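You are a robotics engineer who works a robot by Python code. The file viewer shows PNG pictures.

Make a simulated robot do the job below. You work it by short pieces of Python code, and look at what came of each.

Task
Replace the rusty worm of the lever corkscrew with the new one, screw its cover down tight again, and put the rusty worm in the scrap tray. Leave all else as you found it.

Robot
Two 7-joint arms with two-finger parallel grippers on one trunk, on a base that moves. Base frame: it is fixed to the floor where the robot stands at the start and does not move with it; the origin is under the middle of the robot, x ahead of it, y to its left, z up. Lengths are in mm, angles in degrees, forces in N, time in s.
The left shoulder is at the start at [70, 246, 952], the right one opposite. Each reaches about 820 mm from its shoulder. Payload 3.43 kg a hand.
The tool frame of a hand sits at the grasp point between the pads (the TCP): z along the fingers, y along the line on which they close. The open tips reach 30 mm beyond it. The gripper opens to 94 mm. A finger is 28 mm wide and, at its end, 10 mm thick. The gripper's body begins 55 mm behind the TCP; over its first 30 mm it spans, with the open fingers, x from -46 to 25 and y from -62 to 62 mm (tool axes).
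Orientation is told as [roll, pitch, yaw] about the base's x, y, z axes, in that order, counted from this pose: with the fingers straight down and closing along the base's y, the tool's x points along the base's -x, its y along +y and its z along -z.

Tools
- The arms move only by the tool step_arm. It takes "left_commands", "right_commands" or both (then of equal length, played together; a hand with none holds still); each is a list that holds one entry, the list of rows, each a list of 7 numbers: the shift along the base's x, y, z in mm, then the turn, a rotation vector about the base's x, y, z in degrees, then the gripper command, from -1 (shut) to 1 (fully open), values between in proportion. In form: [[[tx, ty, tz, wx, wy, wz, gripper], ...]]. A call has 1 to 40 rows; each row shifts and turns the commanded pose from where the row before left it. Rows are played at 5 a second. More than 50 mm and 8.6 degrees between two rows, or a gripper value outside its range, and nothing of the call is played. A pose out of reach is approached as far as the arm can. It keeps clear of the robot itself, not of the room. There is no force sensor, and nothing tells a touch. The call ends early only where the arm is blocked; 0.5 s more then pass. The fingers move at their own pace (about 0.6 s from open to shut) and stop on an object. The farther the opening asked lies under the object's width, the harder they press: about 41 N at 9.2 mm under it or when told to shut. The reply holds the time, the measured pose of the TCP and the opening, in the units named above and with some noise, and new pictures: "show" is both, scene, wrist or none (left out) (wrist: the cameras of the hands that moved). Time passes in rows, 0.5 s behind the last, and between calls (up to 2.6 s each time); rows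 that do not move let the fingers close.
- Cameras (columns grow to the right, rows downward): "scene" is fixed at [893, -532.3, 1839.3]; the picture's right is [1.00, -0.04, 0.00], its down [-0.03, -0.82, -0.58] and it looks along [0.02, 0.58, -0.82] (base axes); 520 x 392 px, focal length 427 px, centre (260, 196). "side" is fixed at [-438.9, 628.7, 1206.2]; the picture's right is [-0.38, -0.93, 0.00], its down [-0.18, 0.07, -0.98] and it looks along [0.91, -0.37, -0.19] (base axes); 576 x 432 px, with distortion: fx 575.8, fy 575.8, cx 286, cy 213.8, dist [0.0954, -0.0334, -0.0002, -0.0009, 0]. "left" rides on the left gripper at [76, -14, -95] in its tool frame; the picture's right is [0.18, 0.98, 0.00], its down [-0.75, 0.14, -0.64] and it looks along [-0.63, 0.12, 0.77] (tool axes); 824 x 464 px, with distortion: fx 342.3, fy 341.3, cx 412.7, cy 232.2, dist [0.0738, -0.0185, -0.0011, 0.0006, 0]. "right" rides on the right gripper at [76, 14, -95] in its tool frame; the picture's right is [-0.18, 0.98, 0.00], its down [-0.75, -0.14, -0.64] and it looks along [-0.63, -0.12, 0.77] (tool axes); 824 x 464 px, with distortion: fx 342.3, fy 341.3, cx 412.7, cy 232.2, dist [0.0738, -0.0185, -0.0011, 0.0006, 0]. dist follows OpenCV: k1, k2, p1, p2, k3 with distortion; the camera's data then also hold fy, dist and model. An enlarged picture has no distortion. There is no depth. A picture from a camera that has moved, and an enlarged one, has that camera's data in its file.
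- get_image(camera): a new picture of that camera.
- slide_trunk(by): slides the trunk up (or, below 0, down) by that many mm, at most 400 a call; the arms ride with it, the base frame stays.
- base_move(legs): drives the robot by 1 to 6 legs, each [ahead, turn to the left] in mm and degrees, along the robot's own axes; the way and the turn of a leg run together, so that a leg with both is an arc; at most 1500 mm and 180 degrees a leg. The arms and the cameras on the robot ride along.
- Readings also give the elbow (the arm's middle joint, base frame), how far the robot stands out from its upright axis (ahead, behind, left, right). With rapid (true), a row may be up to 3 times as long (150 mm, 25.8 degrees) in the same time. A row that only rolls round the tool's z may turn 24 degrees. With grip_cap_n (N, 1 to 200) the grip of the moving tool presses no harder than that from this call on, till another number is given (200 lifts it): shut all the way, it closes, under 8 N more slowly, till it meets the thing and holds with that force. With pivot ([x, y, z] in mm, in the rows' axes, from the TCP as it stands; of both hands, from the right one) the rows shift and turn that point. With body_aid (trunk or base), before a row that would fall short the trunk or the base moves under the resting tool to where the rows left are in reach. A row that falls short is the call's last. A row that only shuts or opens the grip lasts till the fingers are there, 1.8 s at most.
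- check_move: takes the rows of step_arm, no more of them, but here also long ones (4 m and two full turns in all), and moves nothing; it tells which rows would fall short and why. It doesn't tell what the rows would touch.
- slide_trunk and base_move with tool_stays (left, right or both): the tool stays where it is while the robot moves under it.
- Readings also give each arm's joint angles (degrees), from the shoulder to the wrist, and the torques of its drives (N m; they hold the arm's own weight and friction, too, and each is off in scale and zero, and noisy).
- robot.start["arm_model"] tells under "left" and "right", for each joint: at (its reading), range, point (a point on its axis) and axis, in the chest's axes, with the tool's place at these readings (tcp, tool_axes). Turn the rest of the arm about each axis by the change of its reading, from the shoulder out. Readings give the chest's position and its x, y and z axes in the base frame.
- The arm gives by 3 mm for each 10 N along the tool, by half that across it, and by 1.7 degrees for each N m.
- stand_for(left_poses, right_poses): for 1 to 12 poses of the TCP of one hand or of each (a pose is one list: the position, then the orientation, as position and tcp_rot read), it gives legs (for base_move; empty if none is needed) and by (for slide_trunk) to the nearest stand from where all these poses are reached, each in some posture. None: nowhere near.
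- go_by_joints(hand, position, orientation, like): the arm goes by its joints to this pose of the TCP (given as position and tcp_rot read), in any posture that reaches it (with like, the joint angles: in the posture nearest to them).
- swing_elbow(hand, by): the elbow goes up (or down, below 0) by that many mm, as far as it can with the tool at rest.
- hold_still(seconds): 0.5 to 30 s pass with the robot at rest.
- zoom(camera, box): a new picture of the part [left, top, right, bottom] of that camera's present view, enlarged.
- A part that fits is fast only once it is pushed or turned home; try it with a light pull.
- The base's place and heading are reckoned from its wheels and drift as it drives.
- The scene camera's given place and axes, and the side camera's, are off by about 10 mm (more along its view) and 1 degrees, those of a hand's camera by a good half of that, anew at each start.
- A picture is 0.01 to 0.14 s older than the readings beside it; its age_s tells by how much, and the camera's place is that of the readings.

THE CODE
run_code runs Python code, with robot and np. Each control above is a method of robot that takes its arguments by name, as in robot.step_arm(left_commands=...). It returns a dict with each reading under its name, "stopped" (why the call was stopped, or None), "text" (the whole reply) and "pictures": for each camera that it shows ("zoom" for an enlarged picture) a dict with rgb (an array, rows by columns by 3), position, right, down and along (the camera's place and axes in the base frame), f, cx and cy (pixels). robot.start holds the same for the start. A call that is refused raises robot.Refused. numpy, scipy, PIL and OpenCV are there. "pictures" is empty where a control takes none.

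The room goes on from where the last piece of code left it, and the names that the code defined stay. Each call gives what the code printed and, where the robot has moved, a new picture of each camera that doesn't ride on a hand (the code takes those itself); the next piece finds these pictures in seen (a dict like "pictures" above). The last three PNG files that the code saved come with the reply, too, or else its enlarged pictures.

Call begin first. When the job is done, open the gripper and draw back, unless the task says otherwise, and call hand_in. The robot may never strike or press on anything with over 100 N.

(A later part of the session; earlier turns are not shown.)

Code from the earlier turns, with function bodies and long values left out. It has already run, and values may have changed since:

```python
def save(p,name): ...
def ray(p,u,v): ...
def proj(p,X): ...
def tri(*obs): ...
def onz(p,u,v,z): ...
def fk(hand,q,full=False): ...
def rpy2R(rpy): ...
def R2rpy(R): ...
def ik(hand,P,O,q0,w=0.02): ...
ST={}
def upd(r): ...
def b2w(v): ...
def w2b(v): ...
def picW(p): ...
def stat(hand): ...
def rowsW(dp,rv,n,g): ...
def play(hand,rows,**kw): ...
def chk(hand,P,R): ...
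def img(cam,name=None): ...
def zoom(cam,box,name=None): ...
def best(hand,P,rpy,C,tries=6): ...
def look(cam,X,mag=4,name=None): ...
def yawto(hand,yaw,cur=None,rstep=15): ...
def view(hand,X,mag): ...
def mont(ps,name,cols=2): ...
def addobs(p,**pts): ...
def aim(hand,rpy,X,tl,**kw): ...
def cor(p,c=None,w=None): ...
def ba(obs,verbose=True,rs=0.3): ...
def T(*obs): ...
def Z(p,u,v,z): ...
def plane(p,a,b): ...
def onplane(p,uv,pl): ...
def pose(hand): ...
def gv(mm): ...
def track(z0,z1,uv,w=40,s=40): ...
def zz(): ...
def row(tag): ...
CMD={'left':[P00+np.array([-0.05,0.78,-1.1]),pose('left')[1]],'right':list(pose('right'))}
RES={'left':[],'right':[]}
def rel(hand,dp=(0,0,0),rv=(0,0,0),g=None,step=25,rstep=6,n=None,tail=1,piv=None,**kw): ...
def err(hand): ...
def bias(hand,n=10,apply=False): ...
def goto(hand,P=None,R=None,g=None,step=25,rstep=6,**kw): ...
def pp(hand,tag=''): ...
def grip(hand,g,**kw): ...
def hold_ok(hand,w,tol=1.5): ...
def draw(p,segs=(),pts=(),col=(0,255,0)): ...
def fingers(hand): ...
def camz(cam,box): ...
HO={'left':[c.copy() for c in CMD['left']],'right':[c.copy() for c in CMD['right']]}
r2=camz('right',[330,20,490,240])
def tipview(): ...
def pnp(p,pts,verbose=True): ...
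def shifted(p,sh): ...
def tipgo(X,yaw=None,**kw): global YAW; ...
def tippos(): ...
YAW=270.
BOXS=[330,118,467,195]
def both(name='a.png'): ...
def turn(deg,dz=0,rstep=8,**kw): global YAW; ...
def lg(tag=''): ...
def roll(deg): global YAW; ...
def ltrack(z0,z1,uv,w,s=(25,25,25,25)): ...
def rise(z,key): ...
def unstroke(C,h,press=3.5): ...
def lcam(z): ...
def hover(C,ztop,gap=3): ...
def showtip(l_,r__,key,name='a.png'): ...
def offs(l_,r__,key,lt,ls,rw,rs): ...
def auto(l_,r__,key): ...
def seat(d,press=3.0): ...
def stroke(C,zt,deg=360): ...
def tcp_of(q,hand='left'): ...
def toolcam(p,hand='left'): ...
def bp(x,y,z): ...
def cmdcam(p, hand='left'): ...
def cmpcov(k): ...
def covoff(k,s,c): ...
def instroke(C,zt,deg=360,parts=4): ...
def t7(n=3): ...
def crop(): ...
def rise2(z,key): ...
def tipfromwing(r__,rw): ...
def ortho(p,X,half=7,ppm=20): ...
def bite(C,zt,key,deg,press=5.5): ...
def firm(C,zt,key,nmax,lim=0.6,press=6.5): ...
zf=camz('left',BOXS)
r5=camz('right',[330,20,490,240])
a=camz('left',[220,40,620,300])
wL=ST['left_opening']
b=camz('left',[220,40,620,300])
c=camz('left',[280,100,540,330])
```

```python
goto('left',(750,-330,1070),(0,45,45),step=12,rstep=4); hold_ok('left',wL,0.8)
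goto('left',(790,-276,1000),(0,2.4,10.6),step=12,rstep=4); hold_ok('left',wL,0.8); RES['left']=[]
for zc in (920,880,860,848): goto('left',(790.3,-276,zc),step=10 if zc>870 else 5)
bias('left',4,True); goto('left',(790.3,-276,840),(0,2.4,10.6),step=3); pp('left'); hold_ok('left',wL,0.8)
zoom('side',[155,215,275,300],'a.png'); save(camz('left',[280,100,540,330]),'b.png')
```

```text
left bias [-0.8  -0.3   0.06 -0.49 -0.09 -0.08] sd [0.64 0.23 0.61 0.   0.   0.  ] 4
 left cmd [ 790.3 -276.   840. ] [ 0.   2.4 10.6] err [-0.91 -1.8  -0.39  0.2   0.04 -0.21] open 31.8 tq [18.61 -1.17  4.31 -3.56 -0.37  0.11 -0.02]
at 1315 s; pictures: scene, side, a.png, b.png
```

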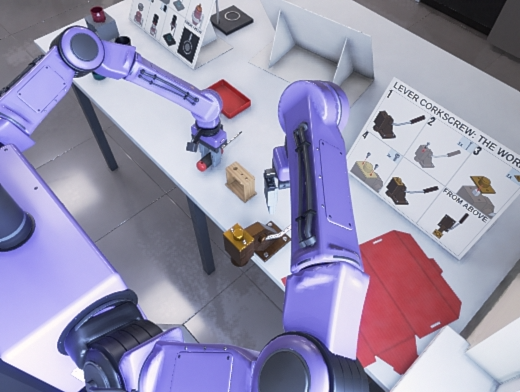

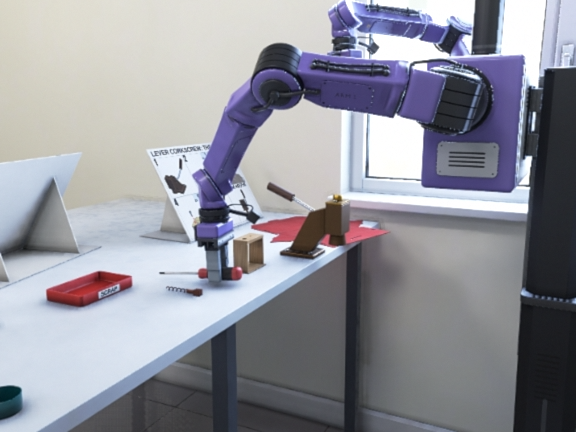

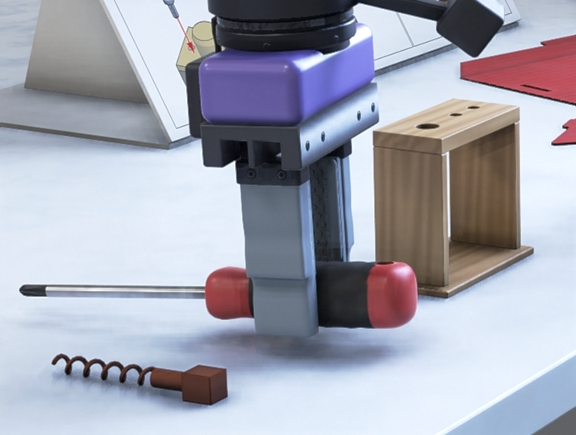

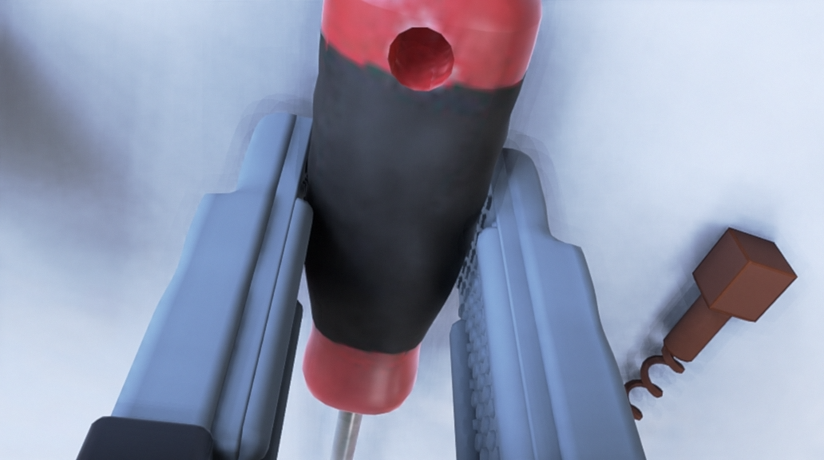

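```python
goto('left',(788,-276.5,834.5),(0,1.6,10.6),step=2); pp('left')
goto('left',(788,-276.5,832.3),step=1); pp('left')
goto('left',(788,-276.5,831.2),step=1); pp('left'); a=zoom('side',[155,215,275,300])
grip('left',gv(36)); grip('left',gv(56)); upd(robot.hold_still(seconds=1)); rel('left',(0,0,70),step=7)
b=zoom('side',[155,215,275,300]); mont([a,b],'a.png'); zoom('scene',[190,128,275,205],'b.png');
```

```text
left cmd [ 788.  -276.5  834.5] [ 0.   1.6 10.6] err [-0.34 -0.24 -0.49  0.1   0.02 -0.1 ] open 31.8 tq [17.62 -0.07  4.29 -3.45 -0.44  0.22  0.01]
 left cmd [ 788.  -276.5  832.3] [ 0.   1.6 10.6] err [-1.53 -0.42  0.71  0.1   0.02 -0.1 ] open 31.8 tq [17.79 -1.05  4.4  -3.83 -0.29  0.12 -0.01]
 left cmd [ 788.  -276.5  831.2] [ 0.   1.6 10.6] err [-0.15 -0.01  0.31  0.1   0.02 -0.1 ] open 31.8 tq [17.76 -0.83  4.31 -3.44 -0.32  0.2  -0.02]
at 1323 s; pictures: scene, side, a.png, b.png
```

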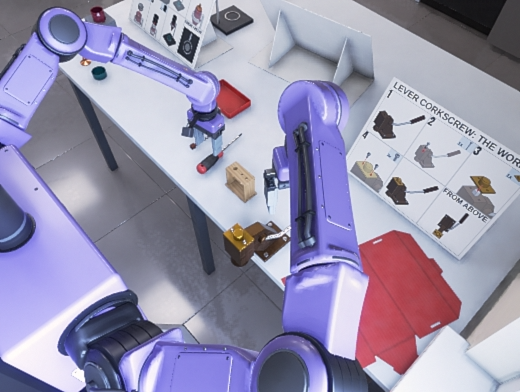

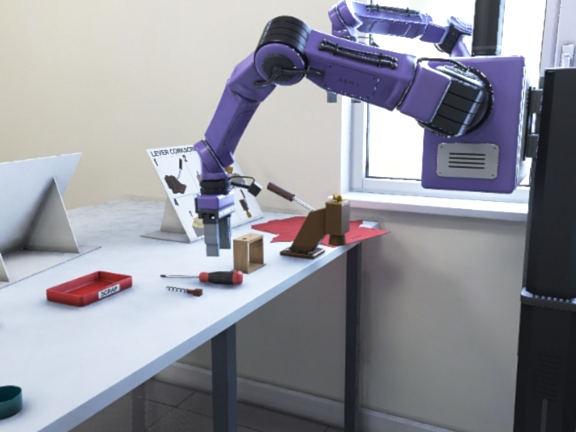

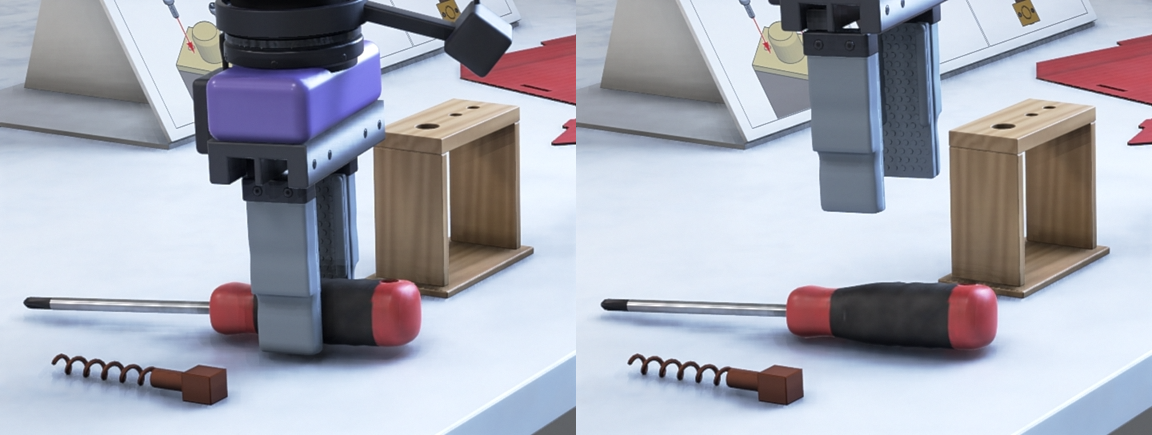

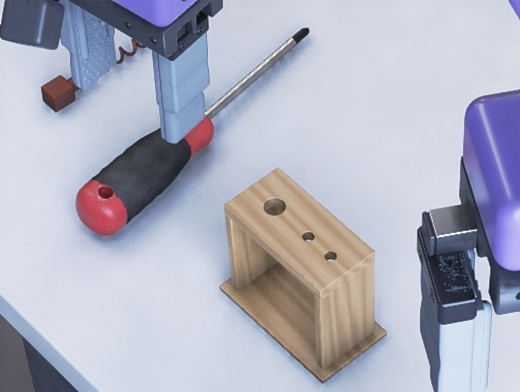

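```python
goto('left',(700,-200,1050),(0,0,0),step=15,g=gv(40))
goto('right',(620,-720,1230),(0,0,0),step=15); print(b2w(ST['right_elbow']))
r=upd(robot.base_move(legs=[[130,0]])); upd(robot.hold_still(seconds=1)); print(b2w(ST['chest position']),ST['stands out'])
for h in ('left','right'): CMD[h]=list(pose(h)); RES[h]=[]
goto('left',(830,-170,1000),(0,0,0),step=12); t1=view('left',(900,-150,805),1.3)
goto('left',(790,-190,930),step=12); goto('left',(775,-190,900),step=12); t2=view('left',(800,-190,805),1.5); bias('left',3)
mont([t1,t2],'a.png',1)
```

```text
[ 399.45 -965.17 1373.8 ]
[ 359.95 -503.85 1203.7 ] [529.0, 272.0, 539.0, 540.0]
left bias [-0.35  0.36  0.41 -0.   -0.2  -0.2 ] sd [0.23 0.07 0.67 0.   0.   0.  ] 3
at 1337 s; pictures: scene, side, a.png
```

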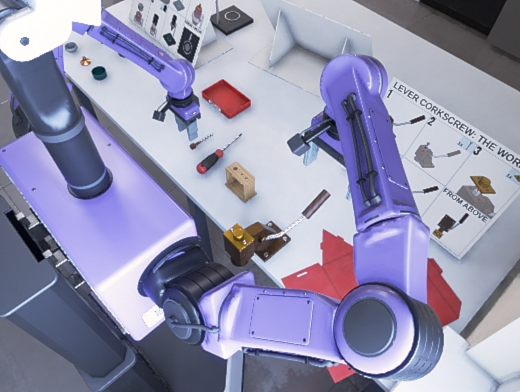

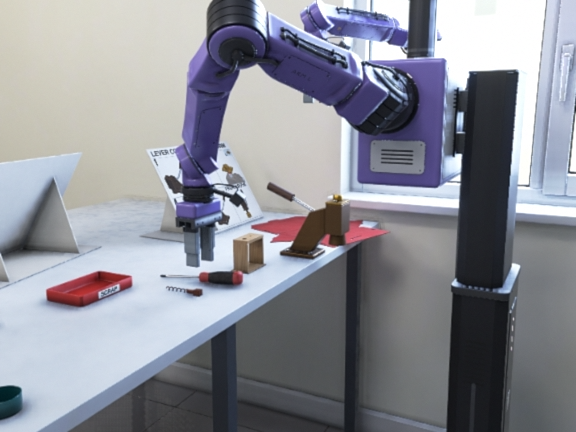

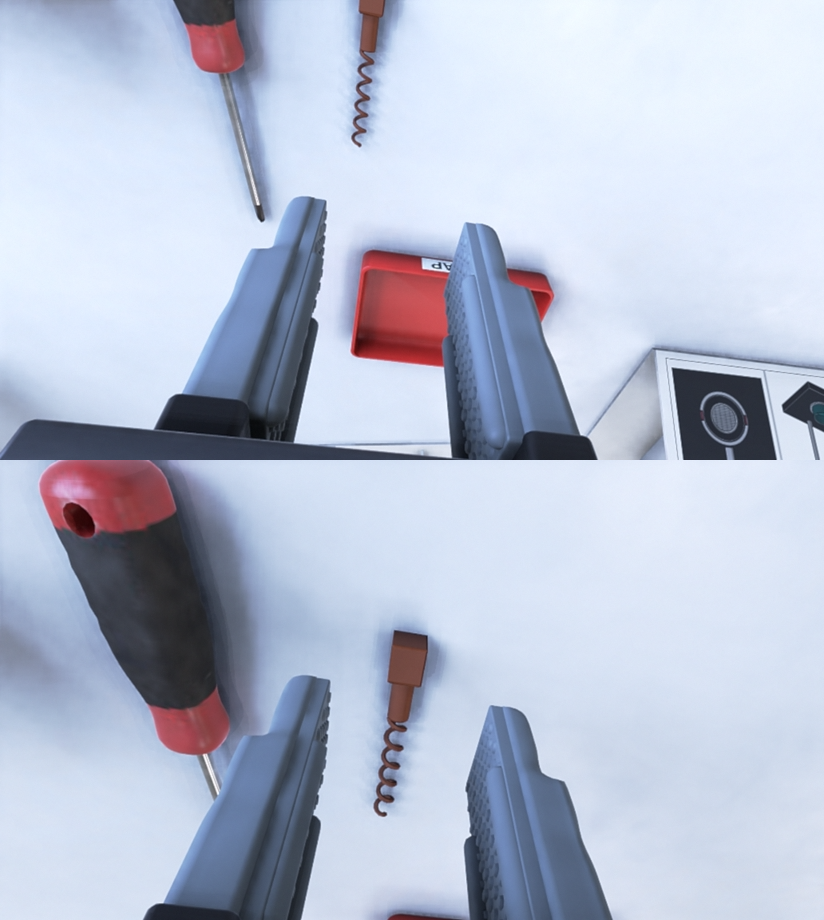

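```python
pp('left')
save(t1,'t1.png'); save(t2,'t2.png')
```

```text
 left cmd [ 775. -190.  900.] [0. 0. 0.] err [-0.5   0.41  1.61 -0.1  -0.3  -0.2 ] open 40.0 tq [11.5  -4.65  5.39 -1.17 -0.34  0.08  0.02]
at 1337 s; pictures: t1.png, t2.png
```

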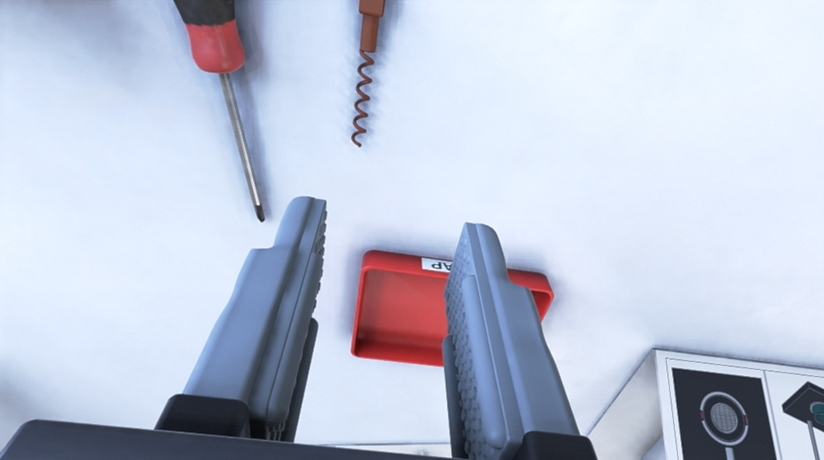

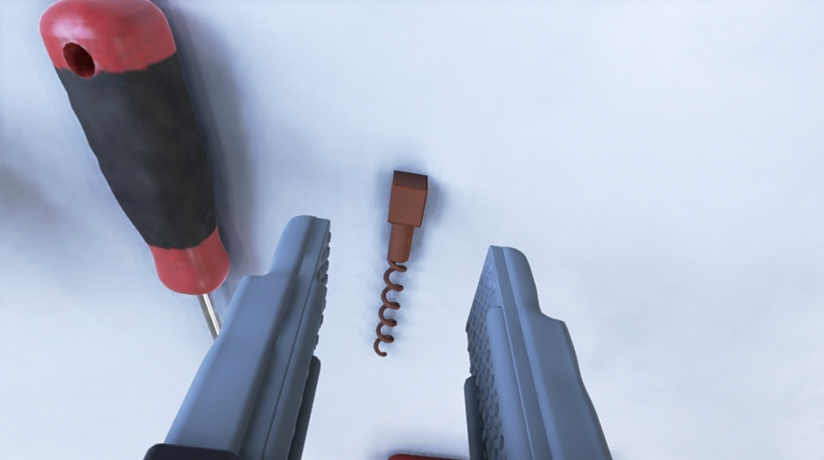

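```python
for uv in [(393,181),(427,186),(421,227),(387,222)]: print('head',Z(t2,*uv,813))
print('tip',Z(t2,382,354,802), T((t2,382,354),(t1,358,146)))
print('neck',T((t2,398,262),(t1,368,52)))
for uv in [(362,254),(548,277),(351,355),(554,292),(362,266)]: print('tray',Z(t1,*uv,820))
z=view('left',np.array([790,-190,806.]),3); save(z,'a.png')
```

```text
head [ 772.07 -197.02  813.  ]
head [ 771.6  -184.54  813.  ]
head [ 788.4  -183.49  813.  ]
head [ 788.78 -196.67  813.  ]
tip [ 866.91 -187.79  802.  ] (array([ 865.86, -187.51,  803.04]), array([0.38, 0.38]))
neck (array([ 808.83, -188.75,  807.81]), array([0.48, 0.48]))
tray [ 938.49 -173.8   820.  ]
tray [933.05 -30.97 820.  ]
tray [1047.84 -169.2   820.  ]
tray [946.22 -20.45 820.  ]
tray [ 949.27 -172.38  820.  ]
at 1337 s; pictures: scene, side, a.png
```

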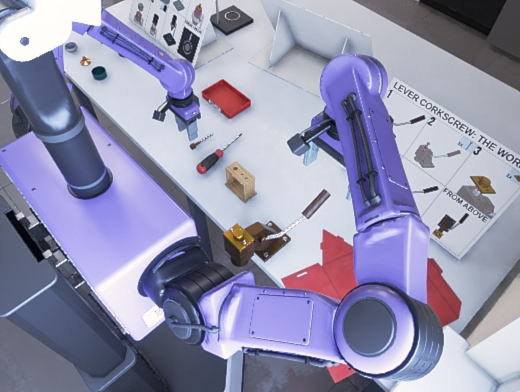

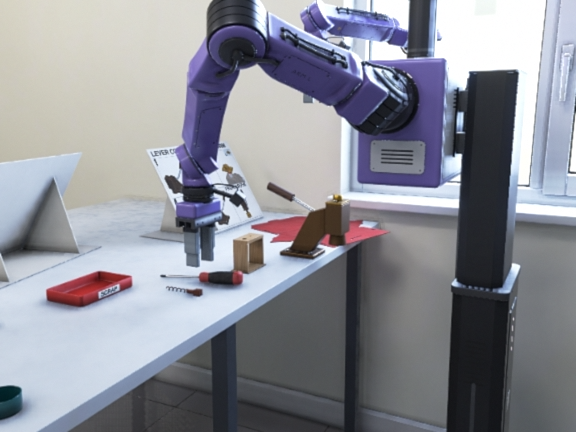

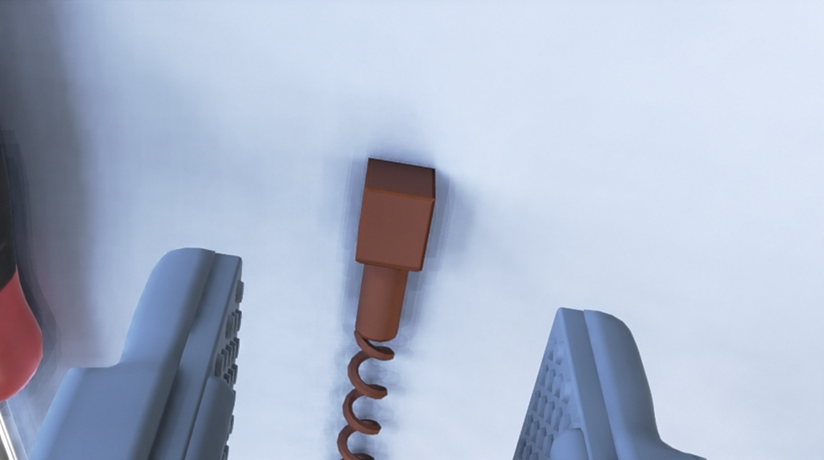

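```python
chk('left',[985,-132,836],[0,0,88])
chk('left',[985,-132,900],[0,0,88])
chk('left',[985,-60,836],[0,0,-88])
chk('left',[965,-125,836],[0,0,50])
goto('left',[779,-190.6,855],[0,0,2],g=gv(34),step=15)
pp('left'); bias('left',4)
a=img('left','a.png')
```

```text
every row is in reach
every row is in reach
every row is in reach
every row is in reach
 left cmd [ 779.  -190.6  855. ] [0. 0. 2.] err [ 0.31 -1.2   0.21 -0.    0.   -0.1 ] open 34.1 tq [11.08 -3.57  4.15 -0.65 -0.42  0.18  0.1 ]
left bias [-0.19 -0.03  0.36 -0.   -0.15 -0.17] sd [0.35 0.68 0.59 0.   0.09 0.04] 4
at 1339 s; pictures: scene, side, a.png
```

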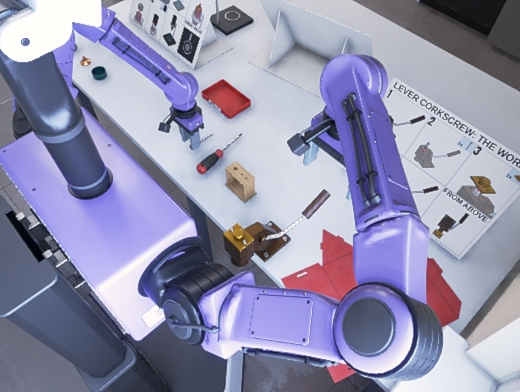

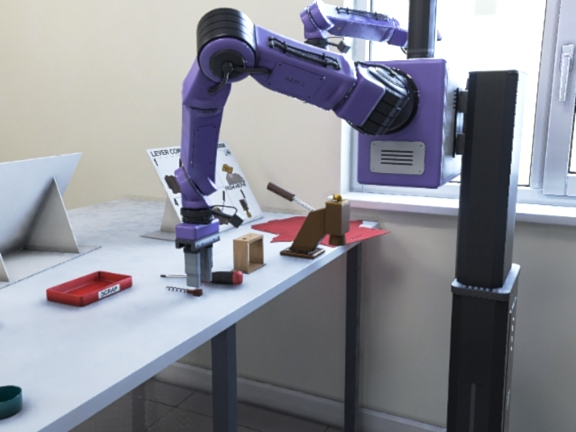

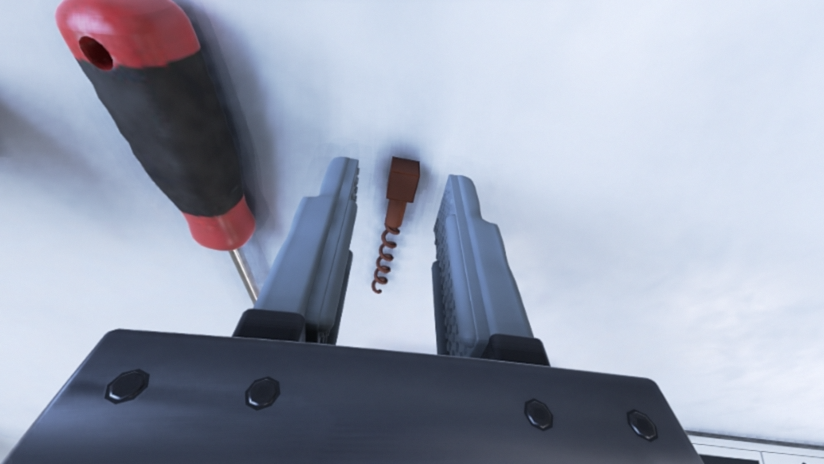

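```python
goto('left',[779,-190.4,831.7],[0,0,2],step=6)
pp('left')
a=img('left')
r=grip('left',-1); pp('left')
b=img('left')
w0=ST['left_opening']
if 10<w0<14:
    rel('left',[0,0,25],step=6); pp('left')
c=img('left')
s=zoom('side',[145,215,265,305])
mont([a,b,c,s],'a.png',2)
```

```text
left cmd [ 779.  -190.4  831.7] [0. 0. 2.] err [-1.44  0.72  0.61 -0.    0.   -0.1 ] open 34.1 tq [11.98 -3.02  4.95 -0.94 -0.41  0.18 -0.03]
 left cmd [ 779.  -190.4  831.7] [0. 0. 2.] err [-1.57  0.57  0.61 -0.    0.   -0.1 ] open 11.7 tq [12.35 -3.51  4.55 -0.6  -0.29  0.11  0.17]
 left cmd [ 779.  -190.4  856.7] [0. 0. 2.] err [ 0.13 -0.99  0.61 -0.    0.   -0.1 ] open 11.7 tq [12.38 -3.77  5.19 -1.01 -0.27  0.06  0.06]
at 1342 s; pictures: scene, side, a.png
```

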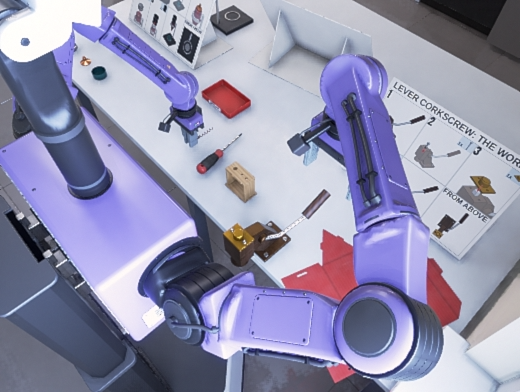

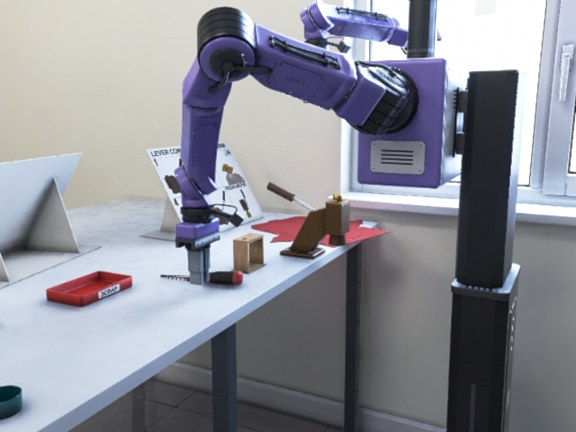

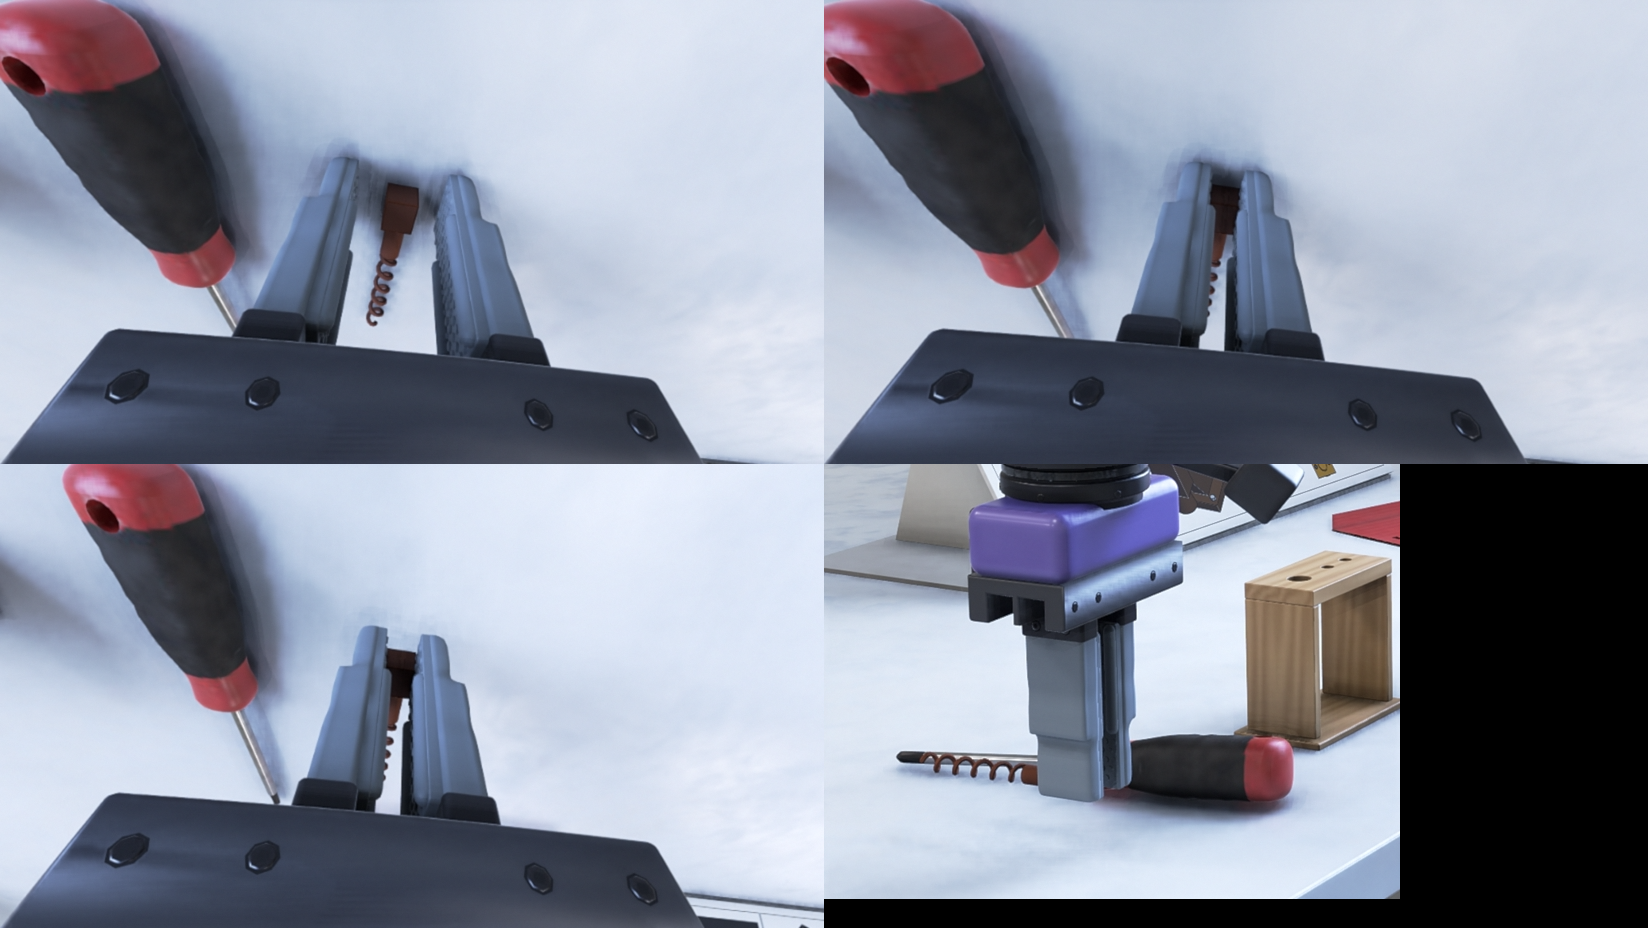

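```python
goto('left',[800,-185,880],step=10); hold_ok('left',11.7)
goto('left',[900,-160,880],[0,0,45],step=12,rstep=5); hold_ok('left',11.7)
goto('left',[988,-137,880],[0,0,88],step=12,rstep=5); hold_ok('left',11.7)
pp('left'); bias('left',3)
t3=img('left','a.png')
s=zoom('side',[30,230,150,320]); s2=zoom('scene',[187,65,277,133])
mont([s,s2],'b.png',2)
```

```text
left cmd [ 988. -137.  880.] [ 0.  0. 88.] err [-1.56  0.23  0.11  0.11  0.2   0.  ] open 11.7 tq [19.94 -1.39  2.97 -5.17 -0.51  0.18  0.02]
left bias [-1.45 -0.25  0.18 -0.04  0.04  0.  ] sd [0.13 0.45 0.25 0.13 0.11 0.08] 3
at 1348 s; pictures: scene, side, a.png, b.png
```

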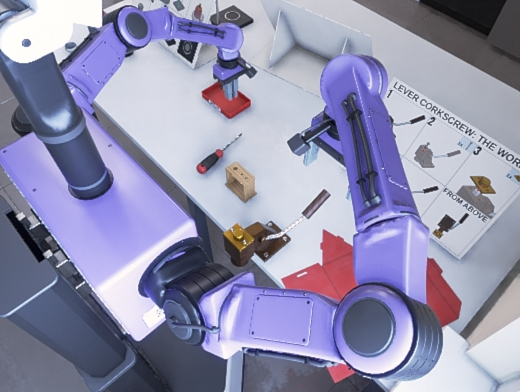

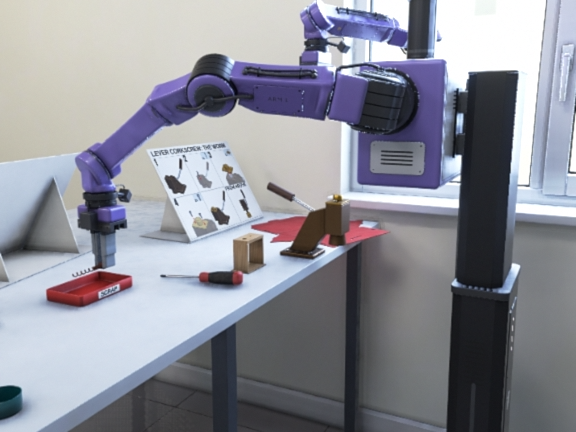

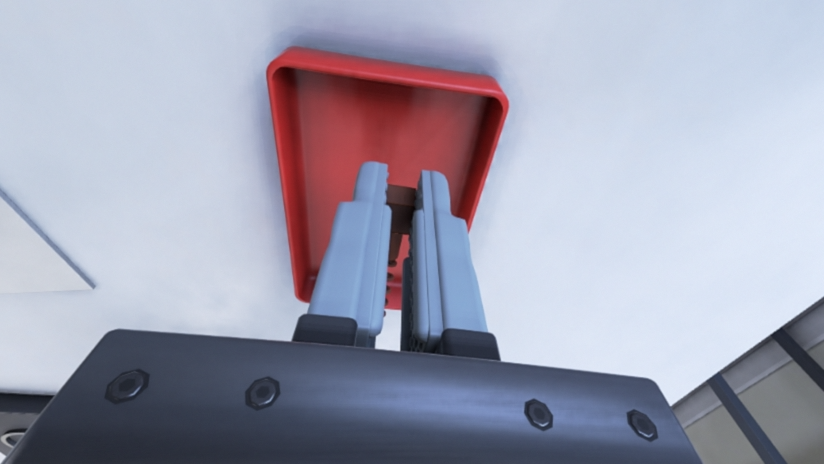

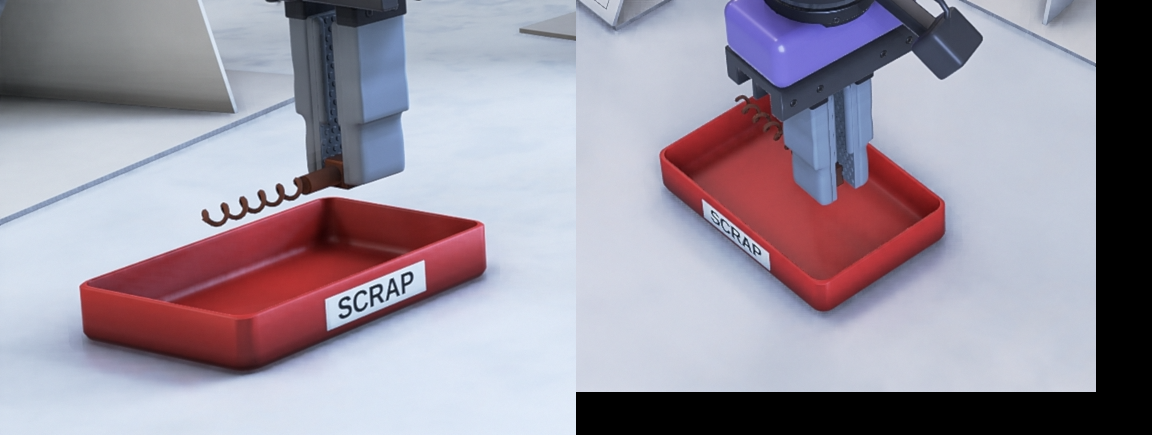

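```python
for z in (820,824):
  for uv in [(270,68),(505,98),(297,298),(390,80),(283,190),(480,190)]: print(z,uv,Z(t3,*uv,z))
print(T((t3,270,68),(t1,353,353)))
print(T((t3,505,98),(t1,364,265)))
```

```text
820 (270, 68) [1051.2  -163.92  820.  ]
820 (505, 98) [ 950.82 -167.25  820.  ]
820 (297, 298) [1050.05  -13.6   820.  ]
820 (390, 80) [1001.77 -167.32  820.  ]
820 (283, 190) [1051.84 -103.6   820.  ]
820 (480, 190) [ 948.19 -119.32  820.  ]
824 (270, 68) [1049.88 -165.2   824.  ]
824 (505, 98) [ 952.08 -168.44  824.  ]
824 (297, 298) [1048.75  -18.75  824.  ]
824 (390, 80) [1001.71 -168.51  824.  ]
824 (283, 190) [1050.5  -106.43  824.  ]
824 (480, 190) [ 949.52 -121.75  824.  ]
(array([1051.43, -165.21,  815.79]), array([2.65, 2.65]))
(array([ 949.98, -168.95,  818.51]), array([2.12, 2.12]))
at 1348 s; pictures: none, as the robot has not moved
```

```python
goto('left',[1001.5,-129,865],[0,0,90],step=10); hold_ok('left',11.7)
goto('left',[1001.5,-129,840],step=6); pp('left')
a=img('left')
goto('left',[1001.5,-129,835.5],step=2); pp('left')
b=img('left')
s=zoom('side',[30,230,150,320]); s2=zoom('scene',[187,65,277,133])
mont([a,b,s,s2],'a.png',2)
```

```text
left cmd [1001.5 -129.   840. ] [ 0.  0. 90.] err [-0.66 -1.18  0.71 -0.1   0.3   0.2 ] open 11.7 tq [19.74  0.19  1.72 -5.44 -0.42  0.22  0.02]
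 left cmd [1001.5 -129.   835.5] [ 0.  0. 90.] err [-1.83 -0.72  0.41 -0.1   0.3   0.2 ] open 11.7 tq [19.23 -0.87  1.87 -5.41 -0.34  0.36  0.1 ]
at 1352 s; pictures: scene, side, a.png
```

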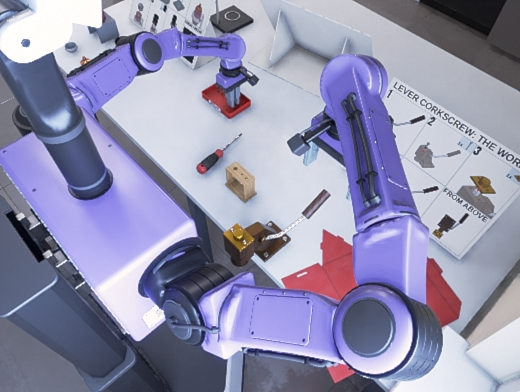

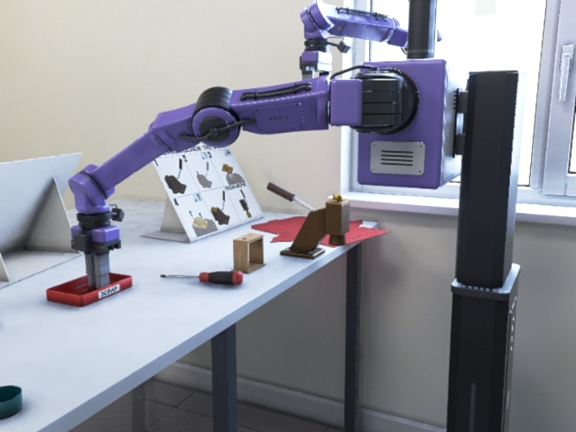

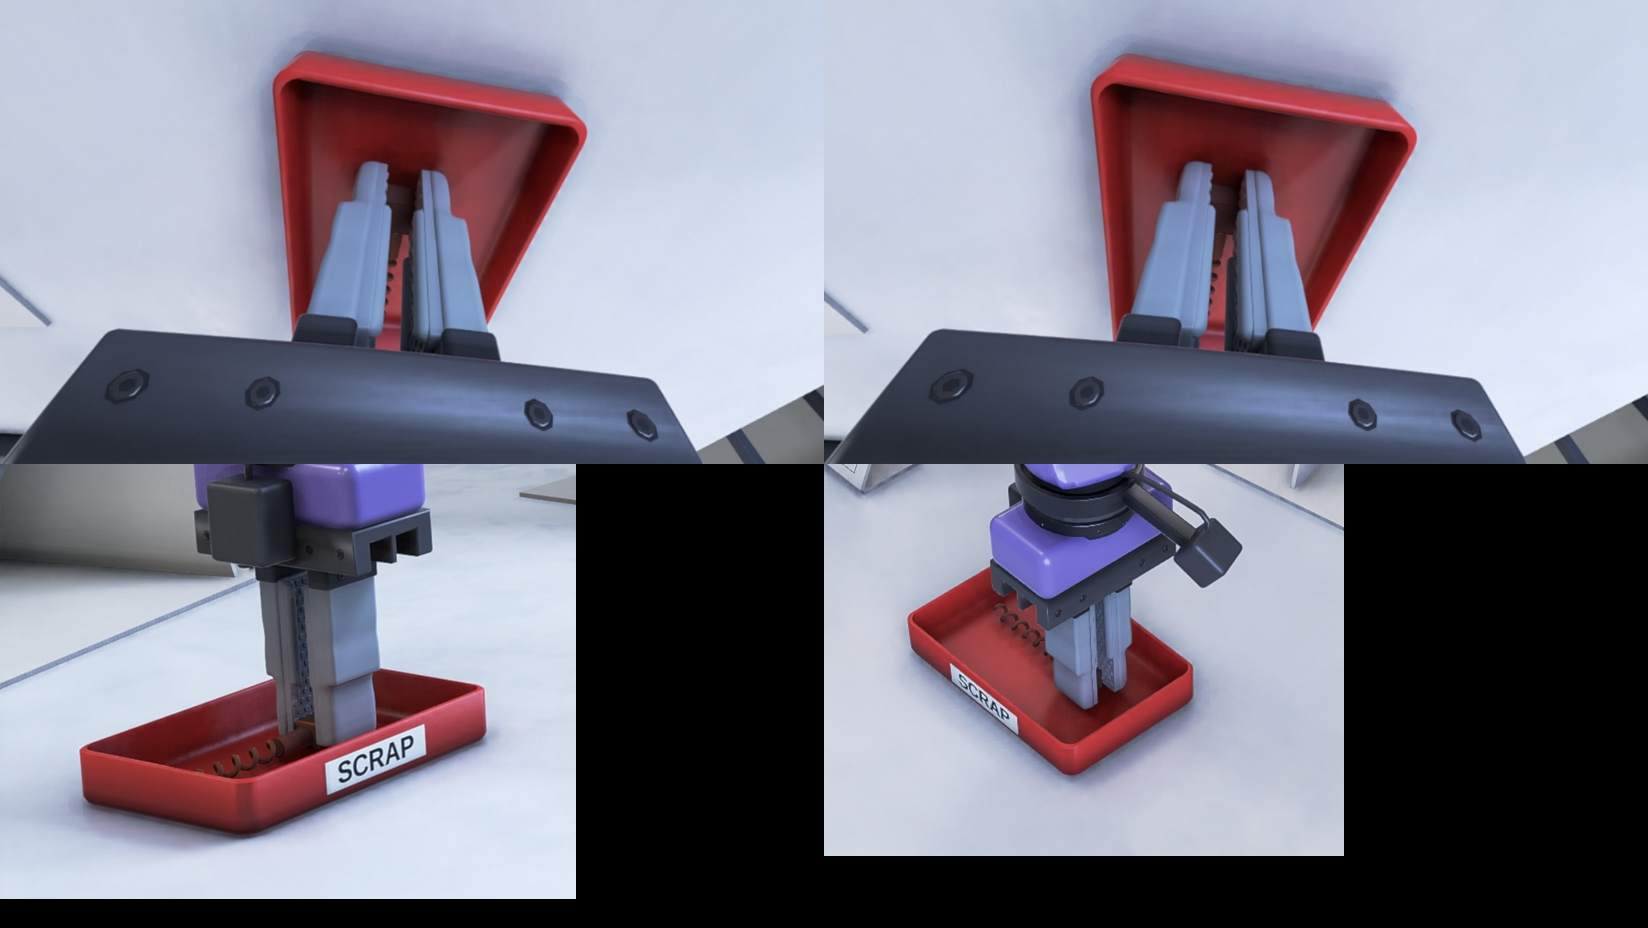

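```python
goto('left',[1001.5,-129,834.2],step=2); pp('left')
grip('left',gv(30)); pp('left')
a=img('left')
goto('left',[1001.5,-129,890],step=10)
goto('left',[950,-160,960],[0,0,70],g=1,step=20); pp('left')
b=img('left')
s=zoom('side',[30,230,150,320]); s2=zoom('scene',[187,65,277,133])
mont([a,b,s,s2],'a.png',2)
```

```text
left cmd [1001.5 -129.   834.2] [ 0.  0. 90.] err [-1.69 -0.71  1.71 -0.    0.3   0.2 ] open 11.7 tq [18.44 -0.52  1.95 -5.57 -0.39  0.25  0.02]
 left cmd [1001.5 -129.   834.2] [ 0.  0. 90.] err [-1.36 -0.47 -0.69 -0.    0.3   0.2 ] open 29.9 tq [20.53  0.68  1.45 -5.77 -0.25  0.18 -0.03]
 left cmd [ 950. -160.  960.] [ 0.  0. 70.] err [-0.56 -0.02  1.31 -0.09  0.03  0.5 ] open 93.6 tq [17.25 -3.27  4.18 -4.93 -0.27  0.03  0.12]
at 1356 s; pictures: scene, side, a.png
```

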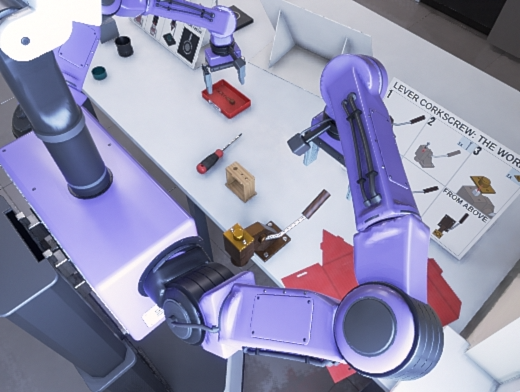

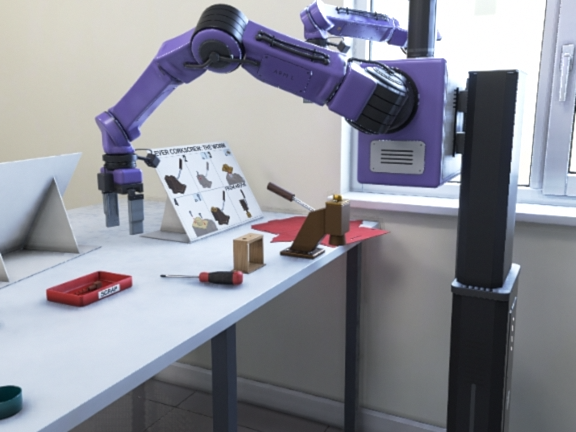

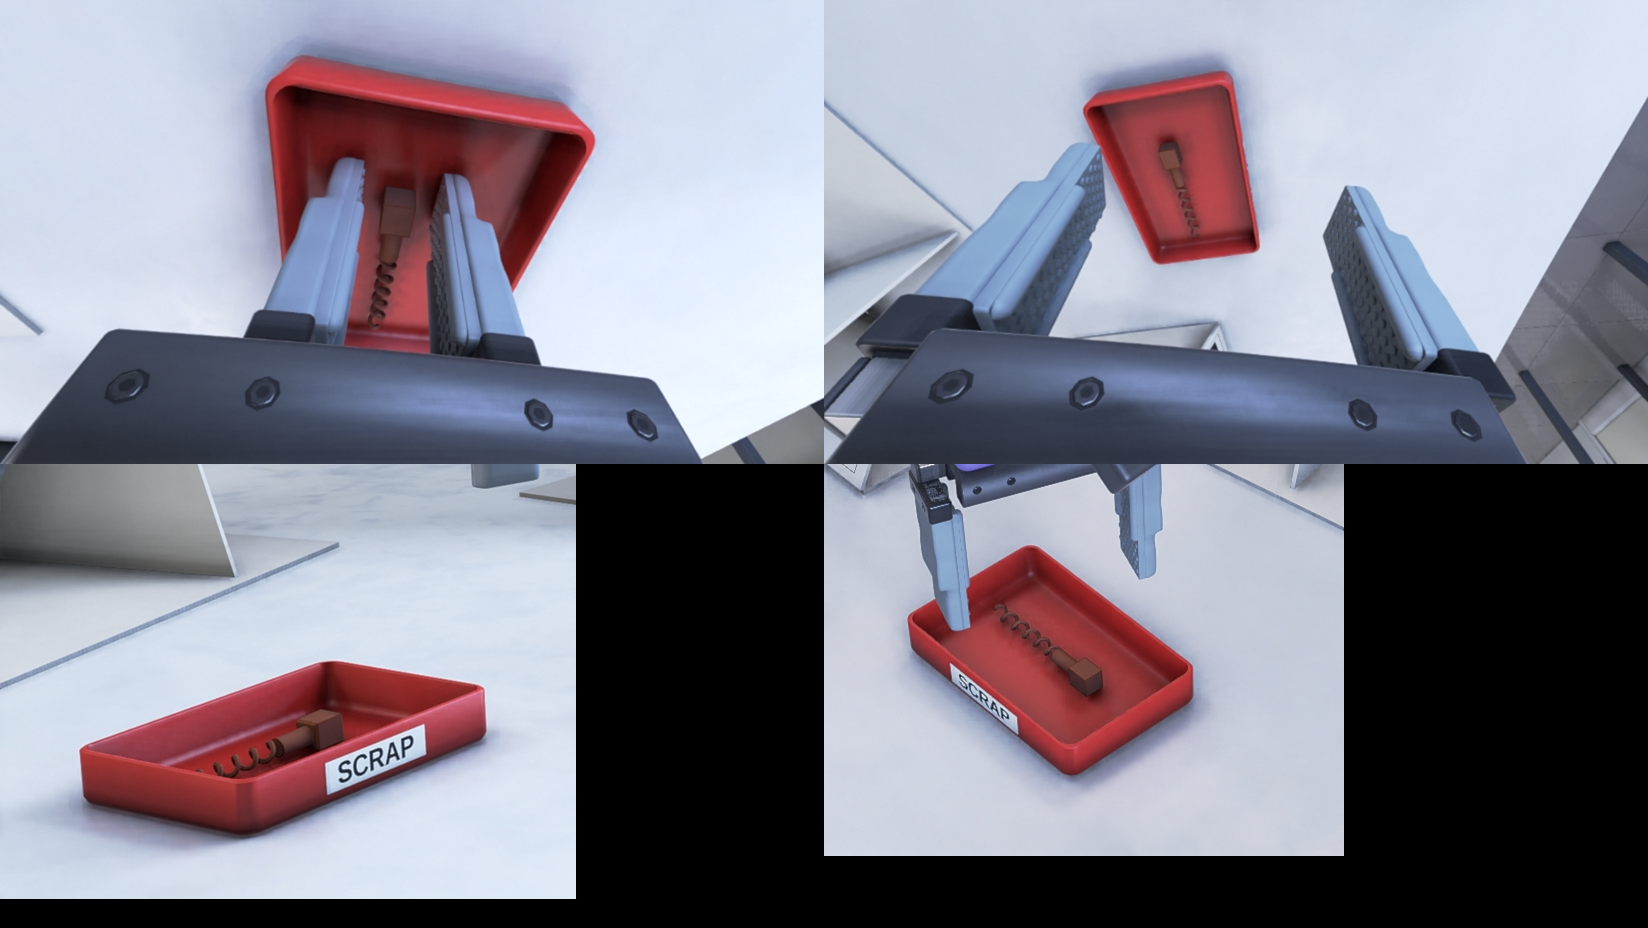

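```python
goto('left',[780,-230,1150],[0,0,0],g=1,step=30); pp('left')
upd(robot.hold_still(seconds=2))
s0=robot.start['pictures']
sc=img('scene'); sd=img('side')
mont([s0['scene'],sc,s0['side'],sd],'a.png',2)
z1=zoom('side',[260,170,380,260]); z2=zoom('scene',[215,205,295,265]); z3=zoom('scene',[222,220,258,247]); z4=zoom('side',[318,188,358,218])
mont([z1,z2,z3,z4],'b.png',2)
z5=zoom('scene',[380,70,520,270],'c.png')
```

```text
left cmd [ 780. -230. 1150.] [-0.  0. -0.] err [-2.25 -0.83 -0.19  0.1   0.3   0.2 ] open 93.6 tq [10.67 -5.78  5.97 -3.9  -0.43  0.1   0.15]
at 1362 s; pictures: scene, side, a.png, b.png, c.png
```

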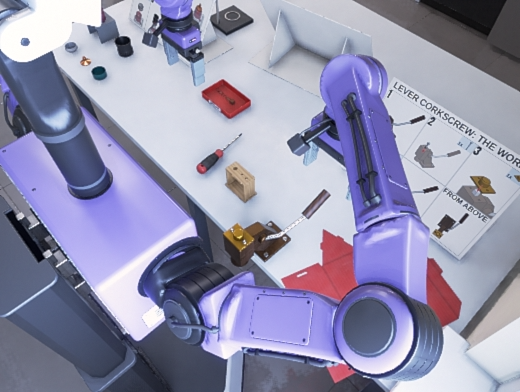

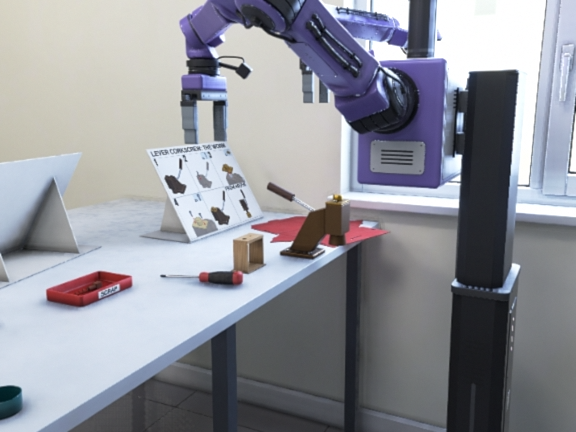

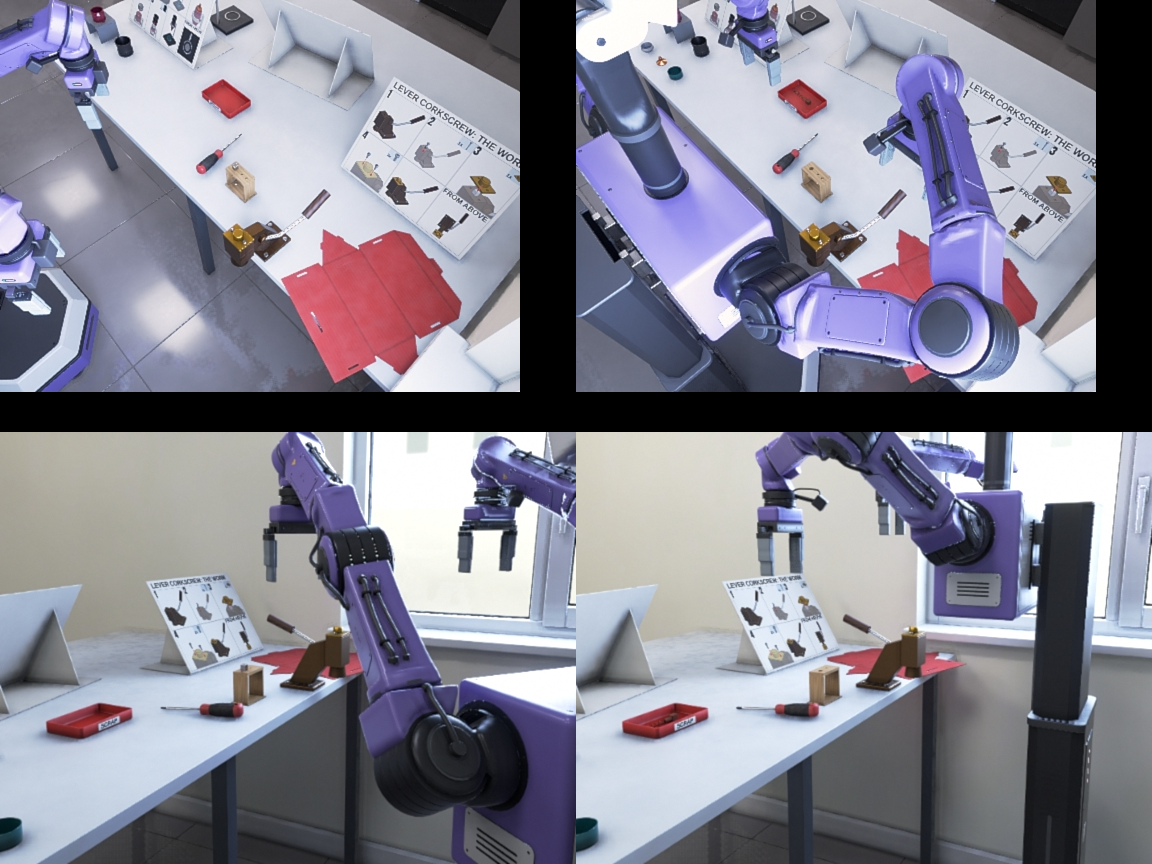

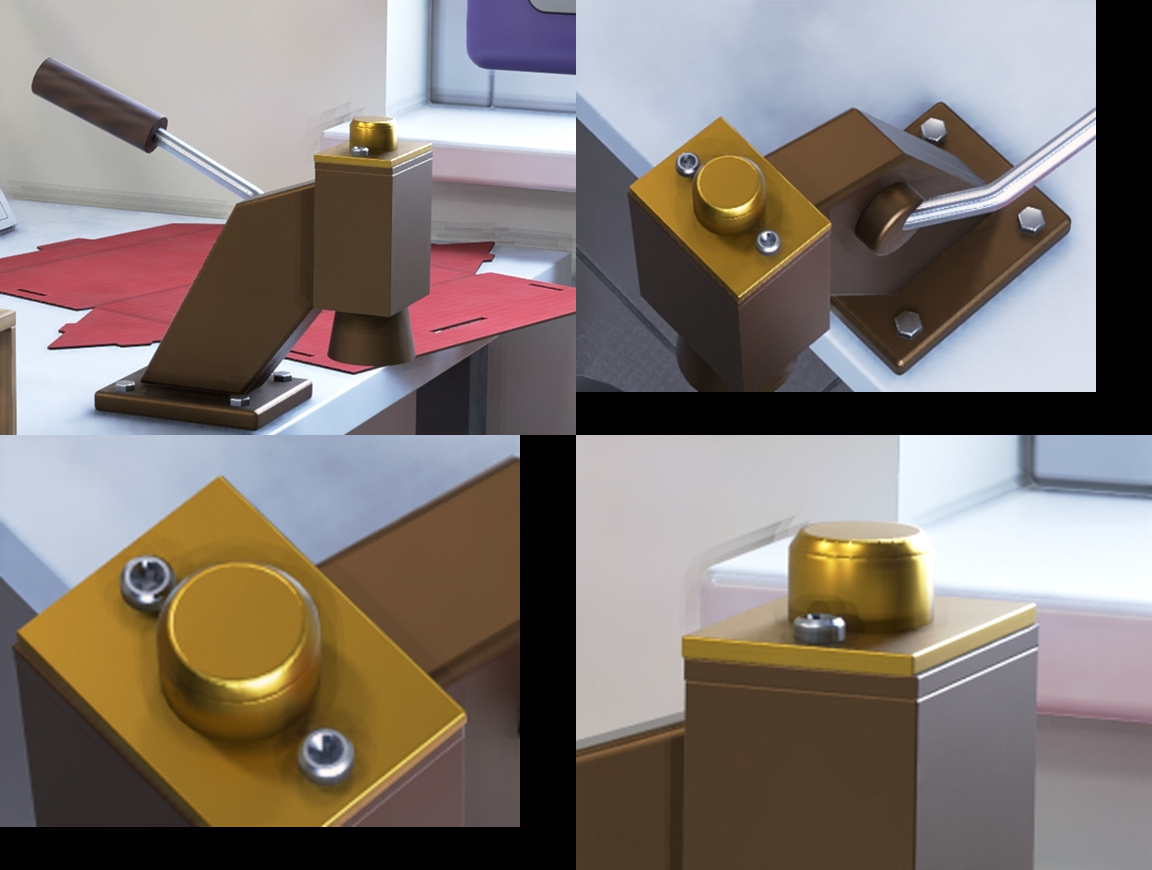

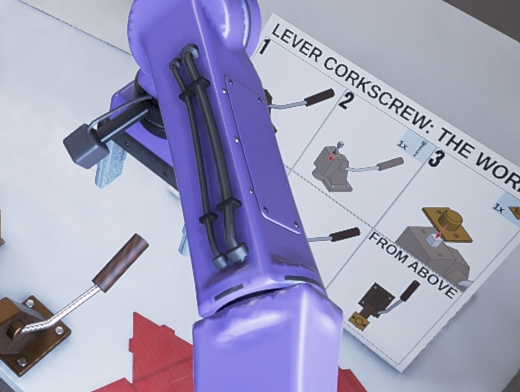

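Request:
hand_in()

```text
Handed in.
```

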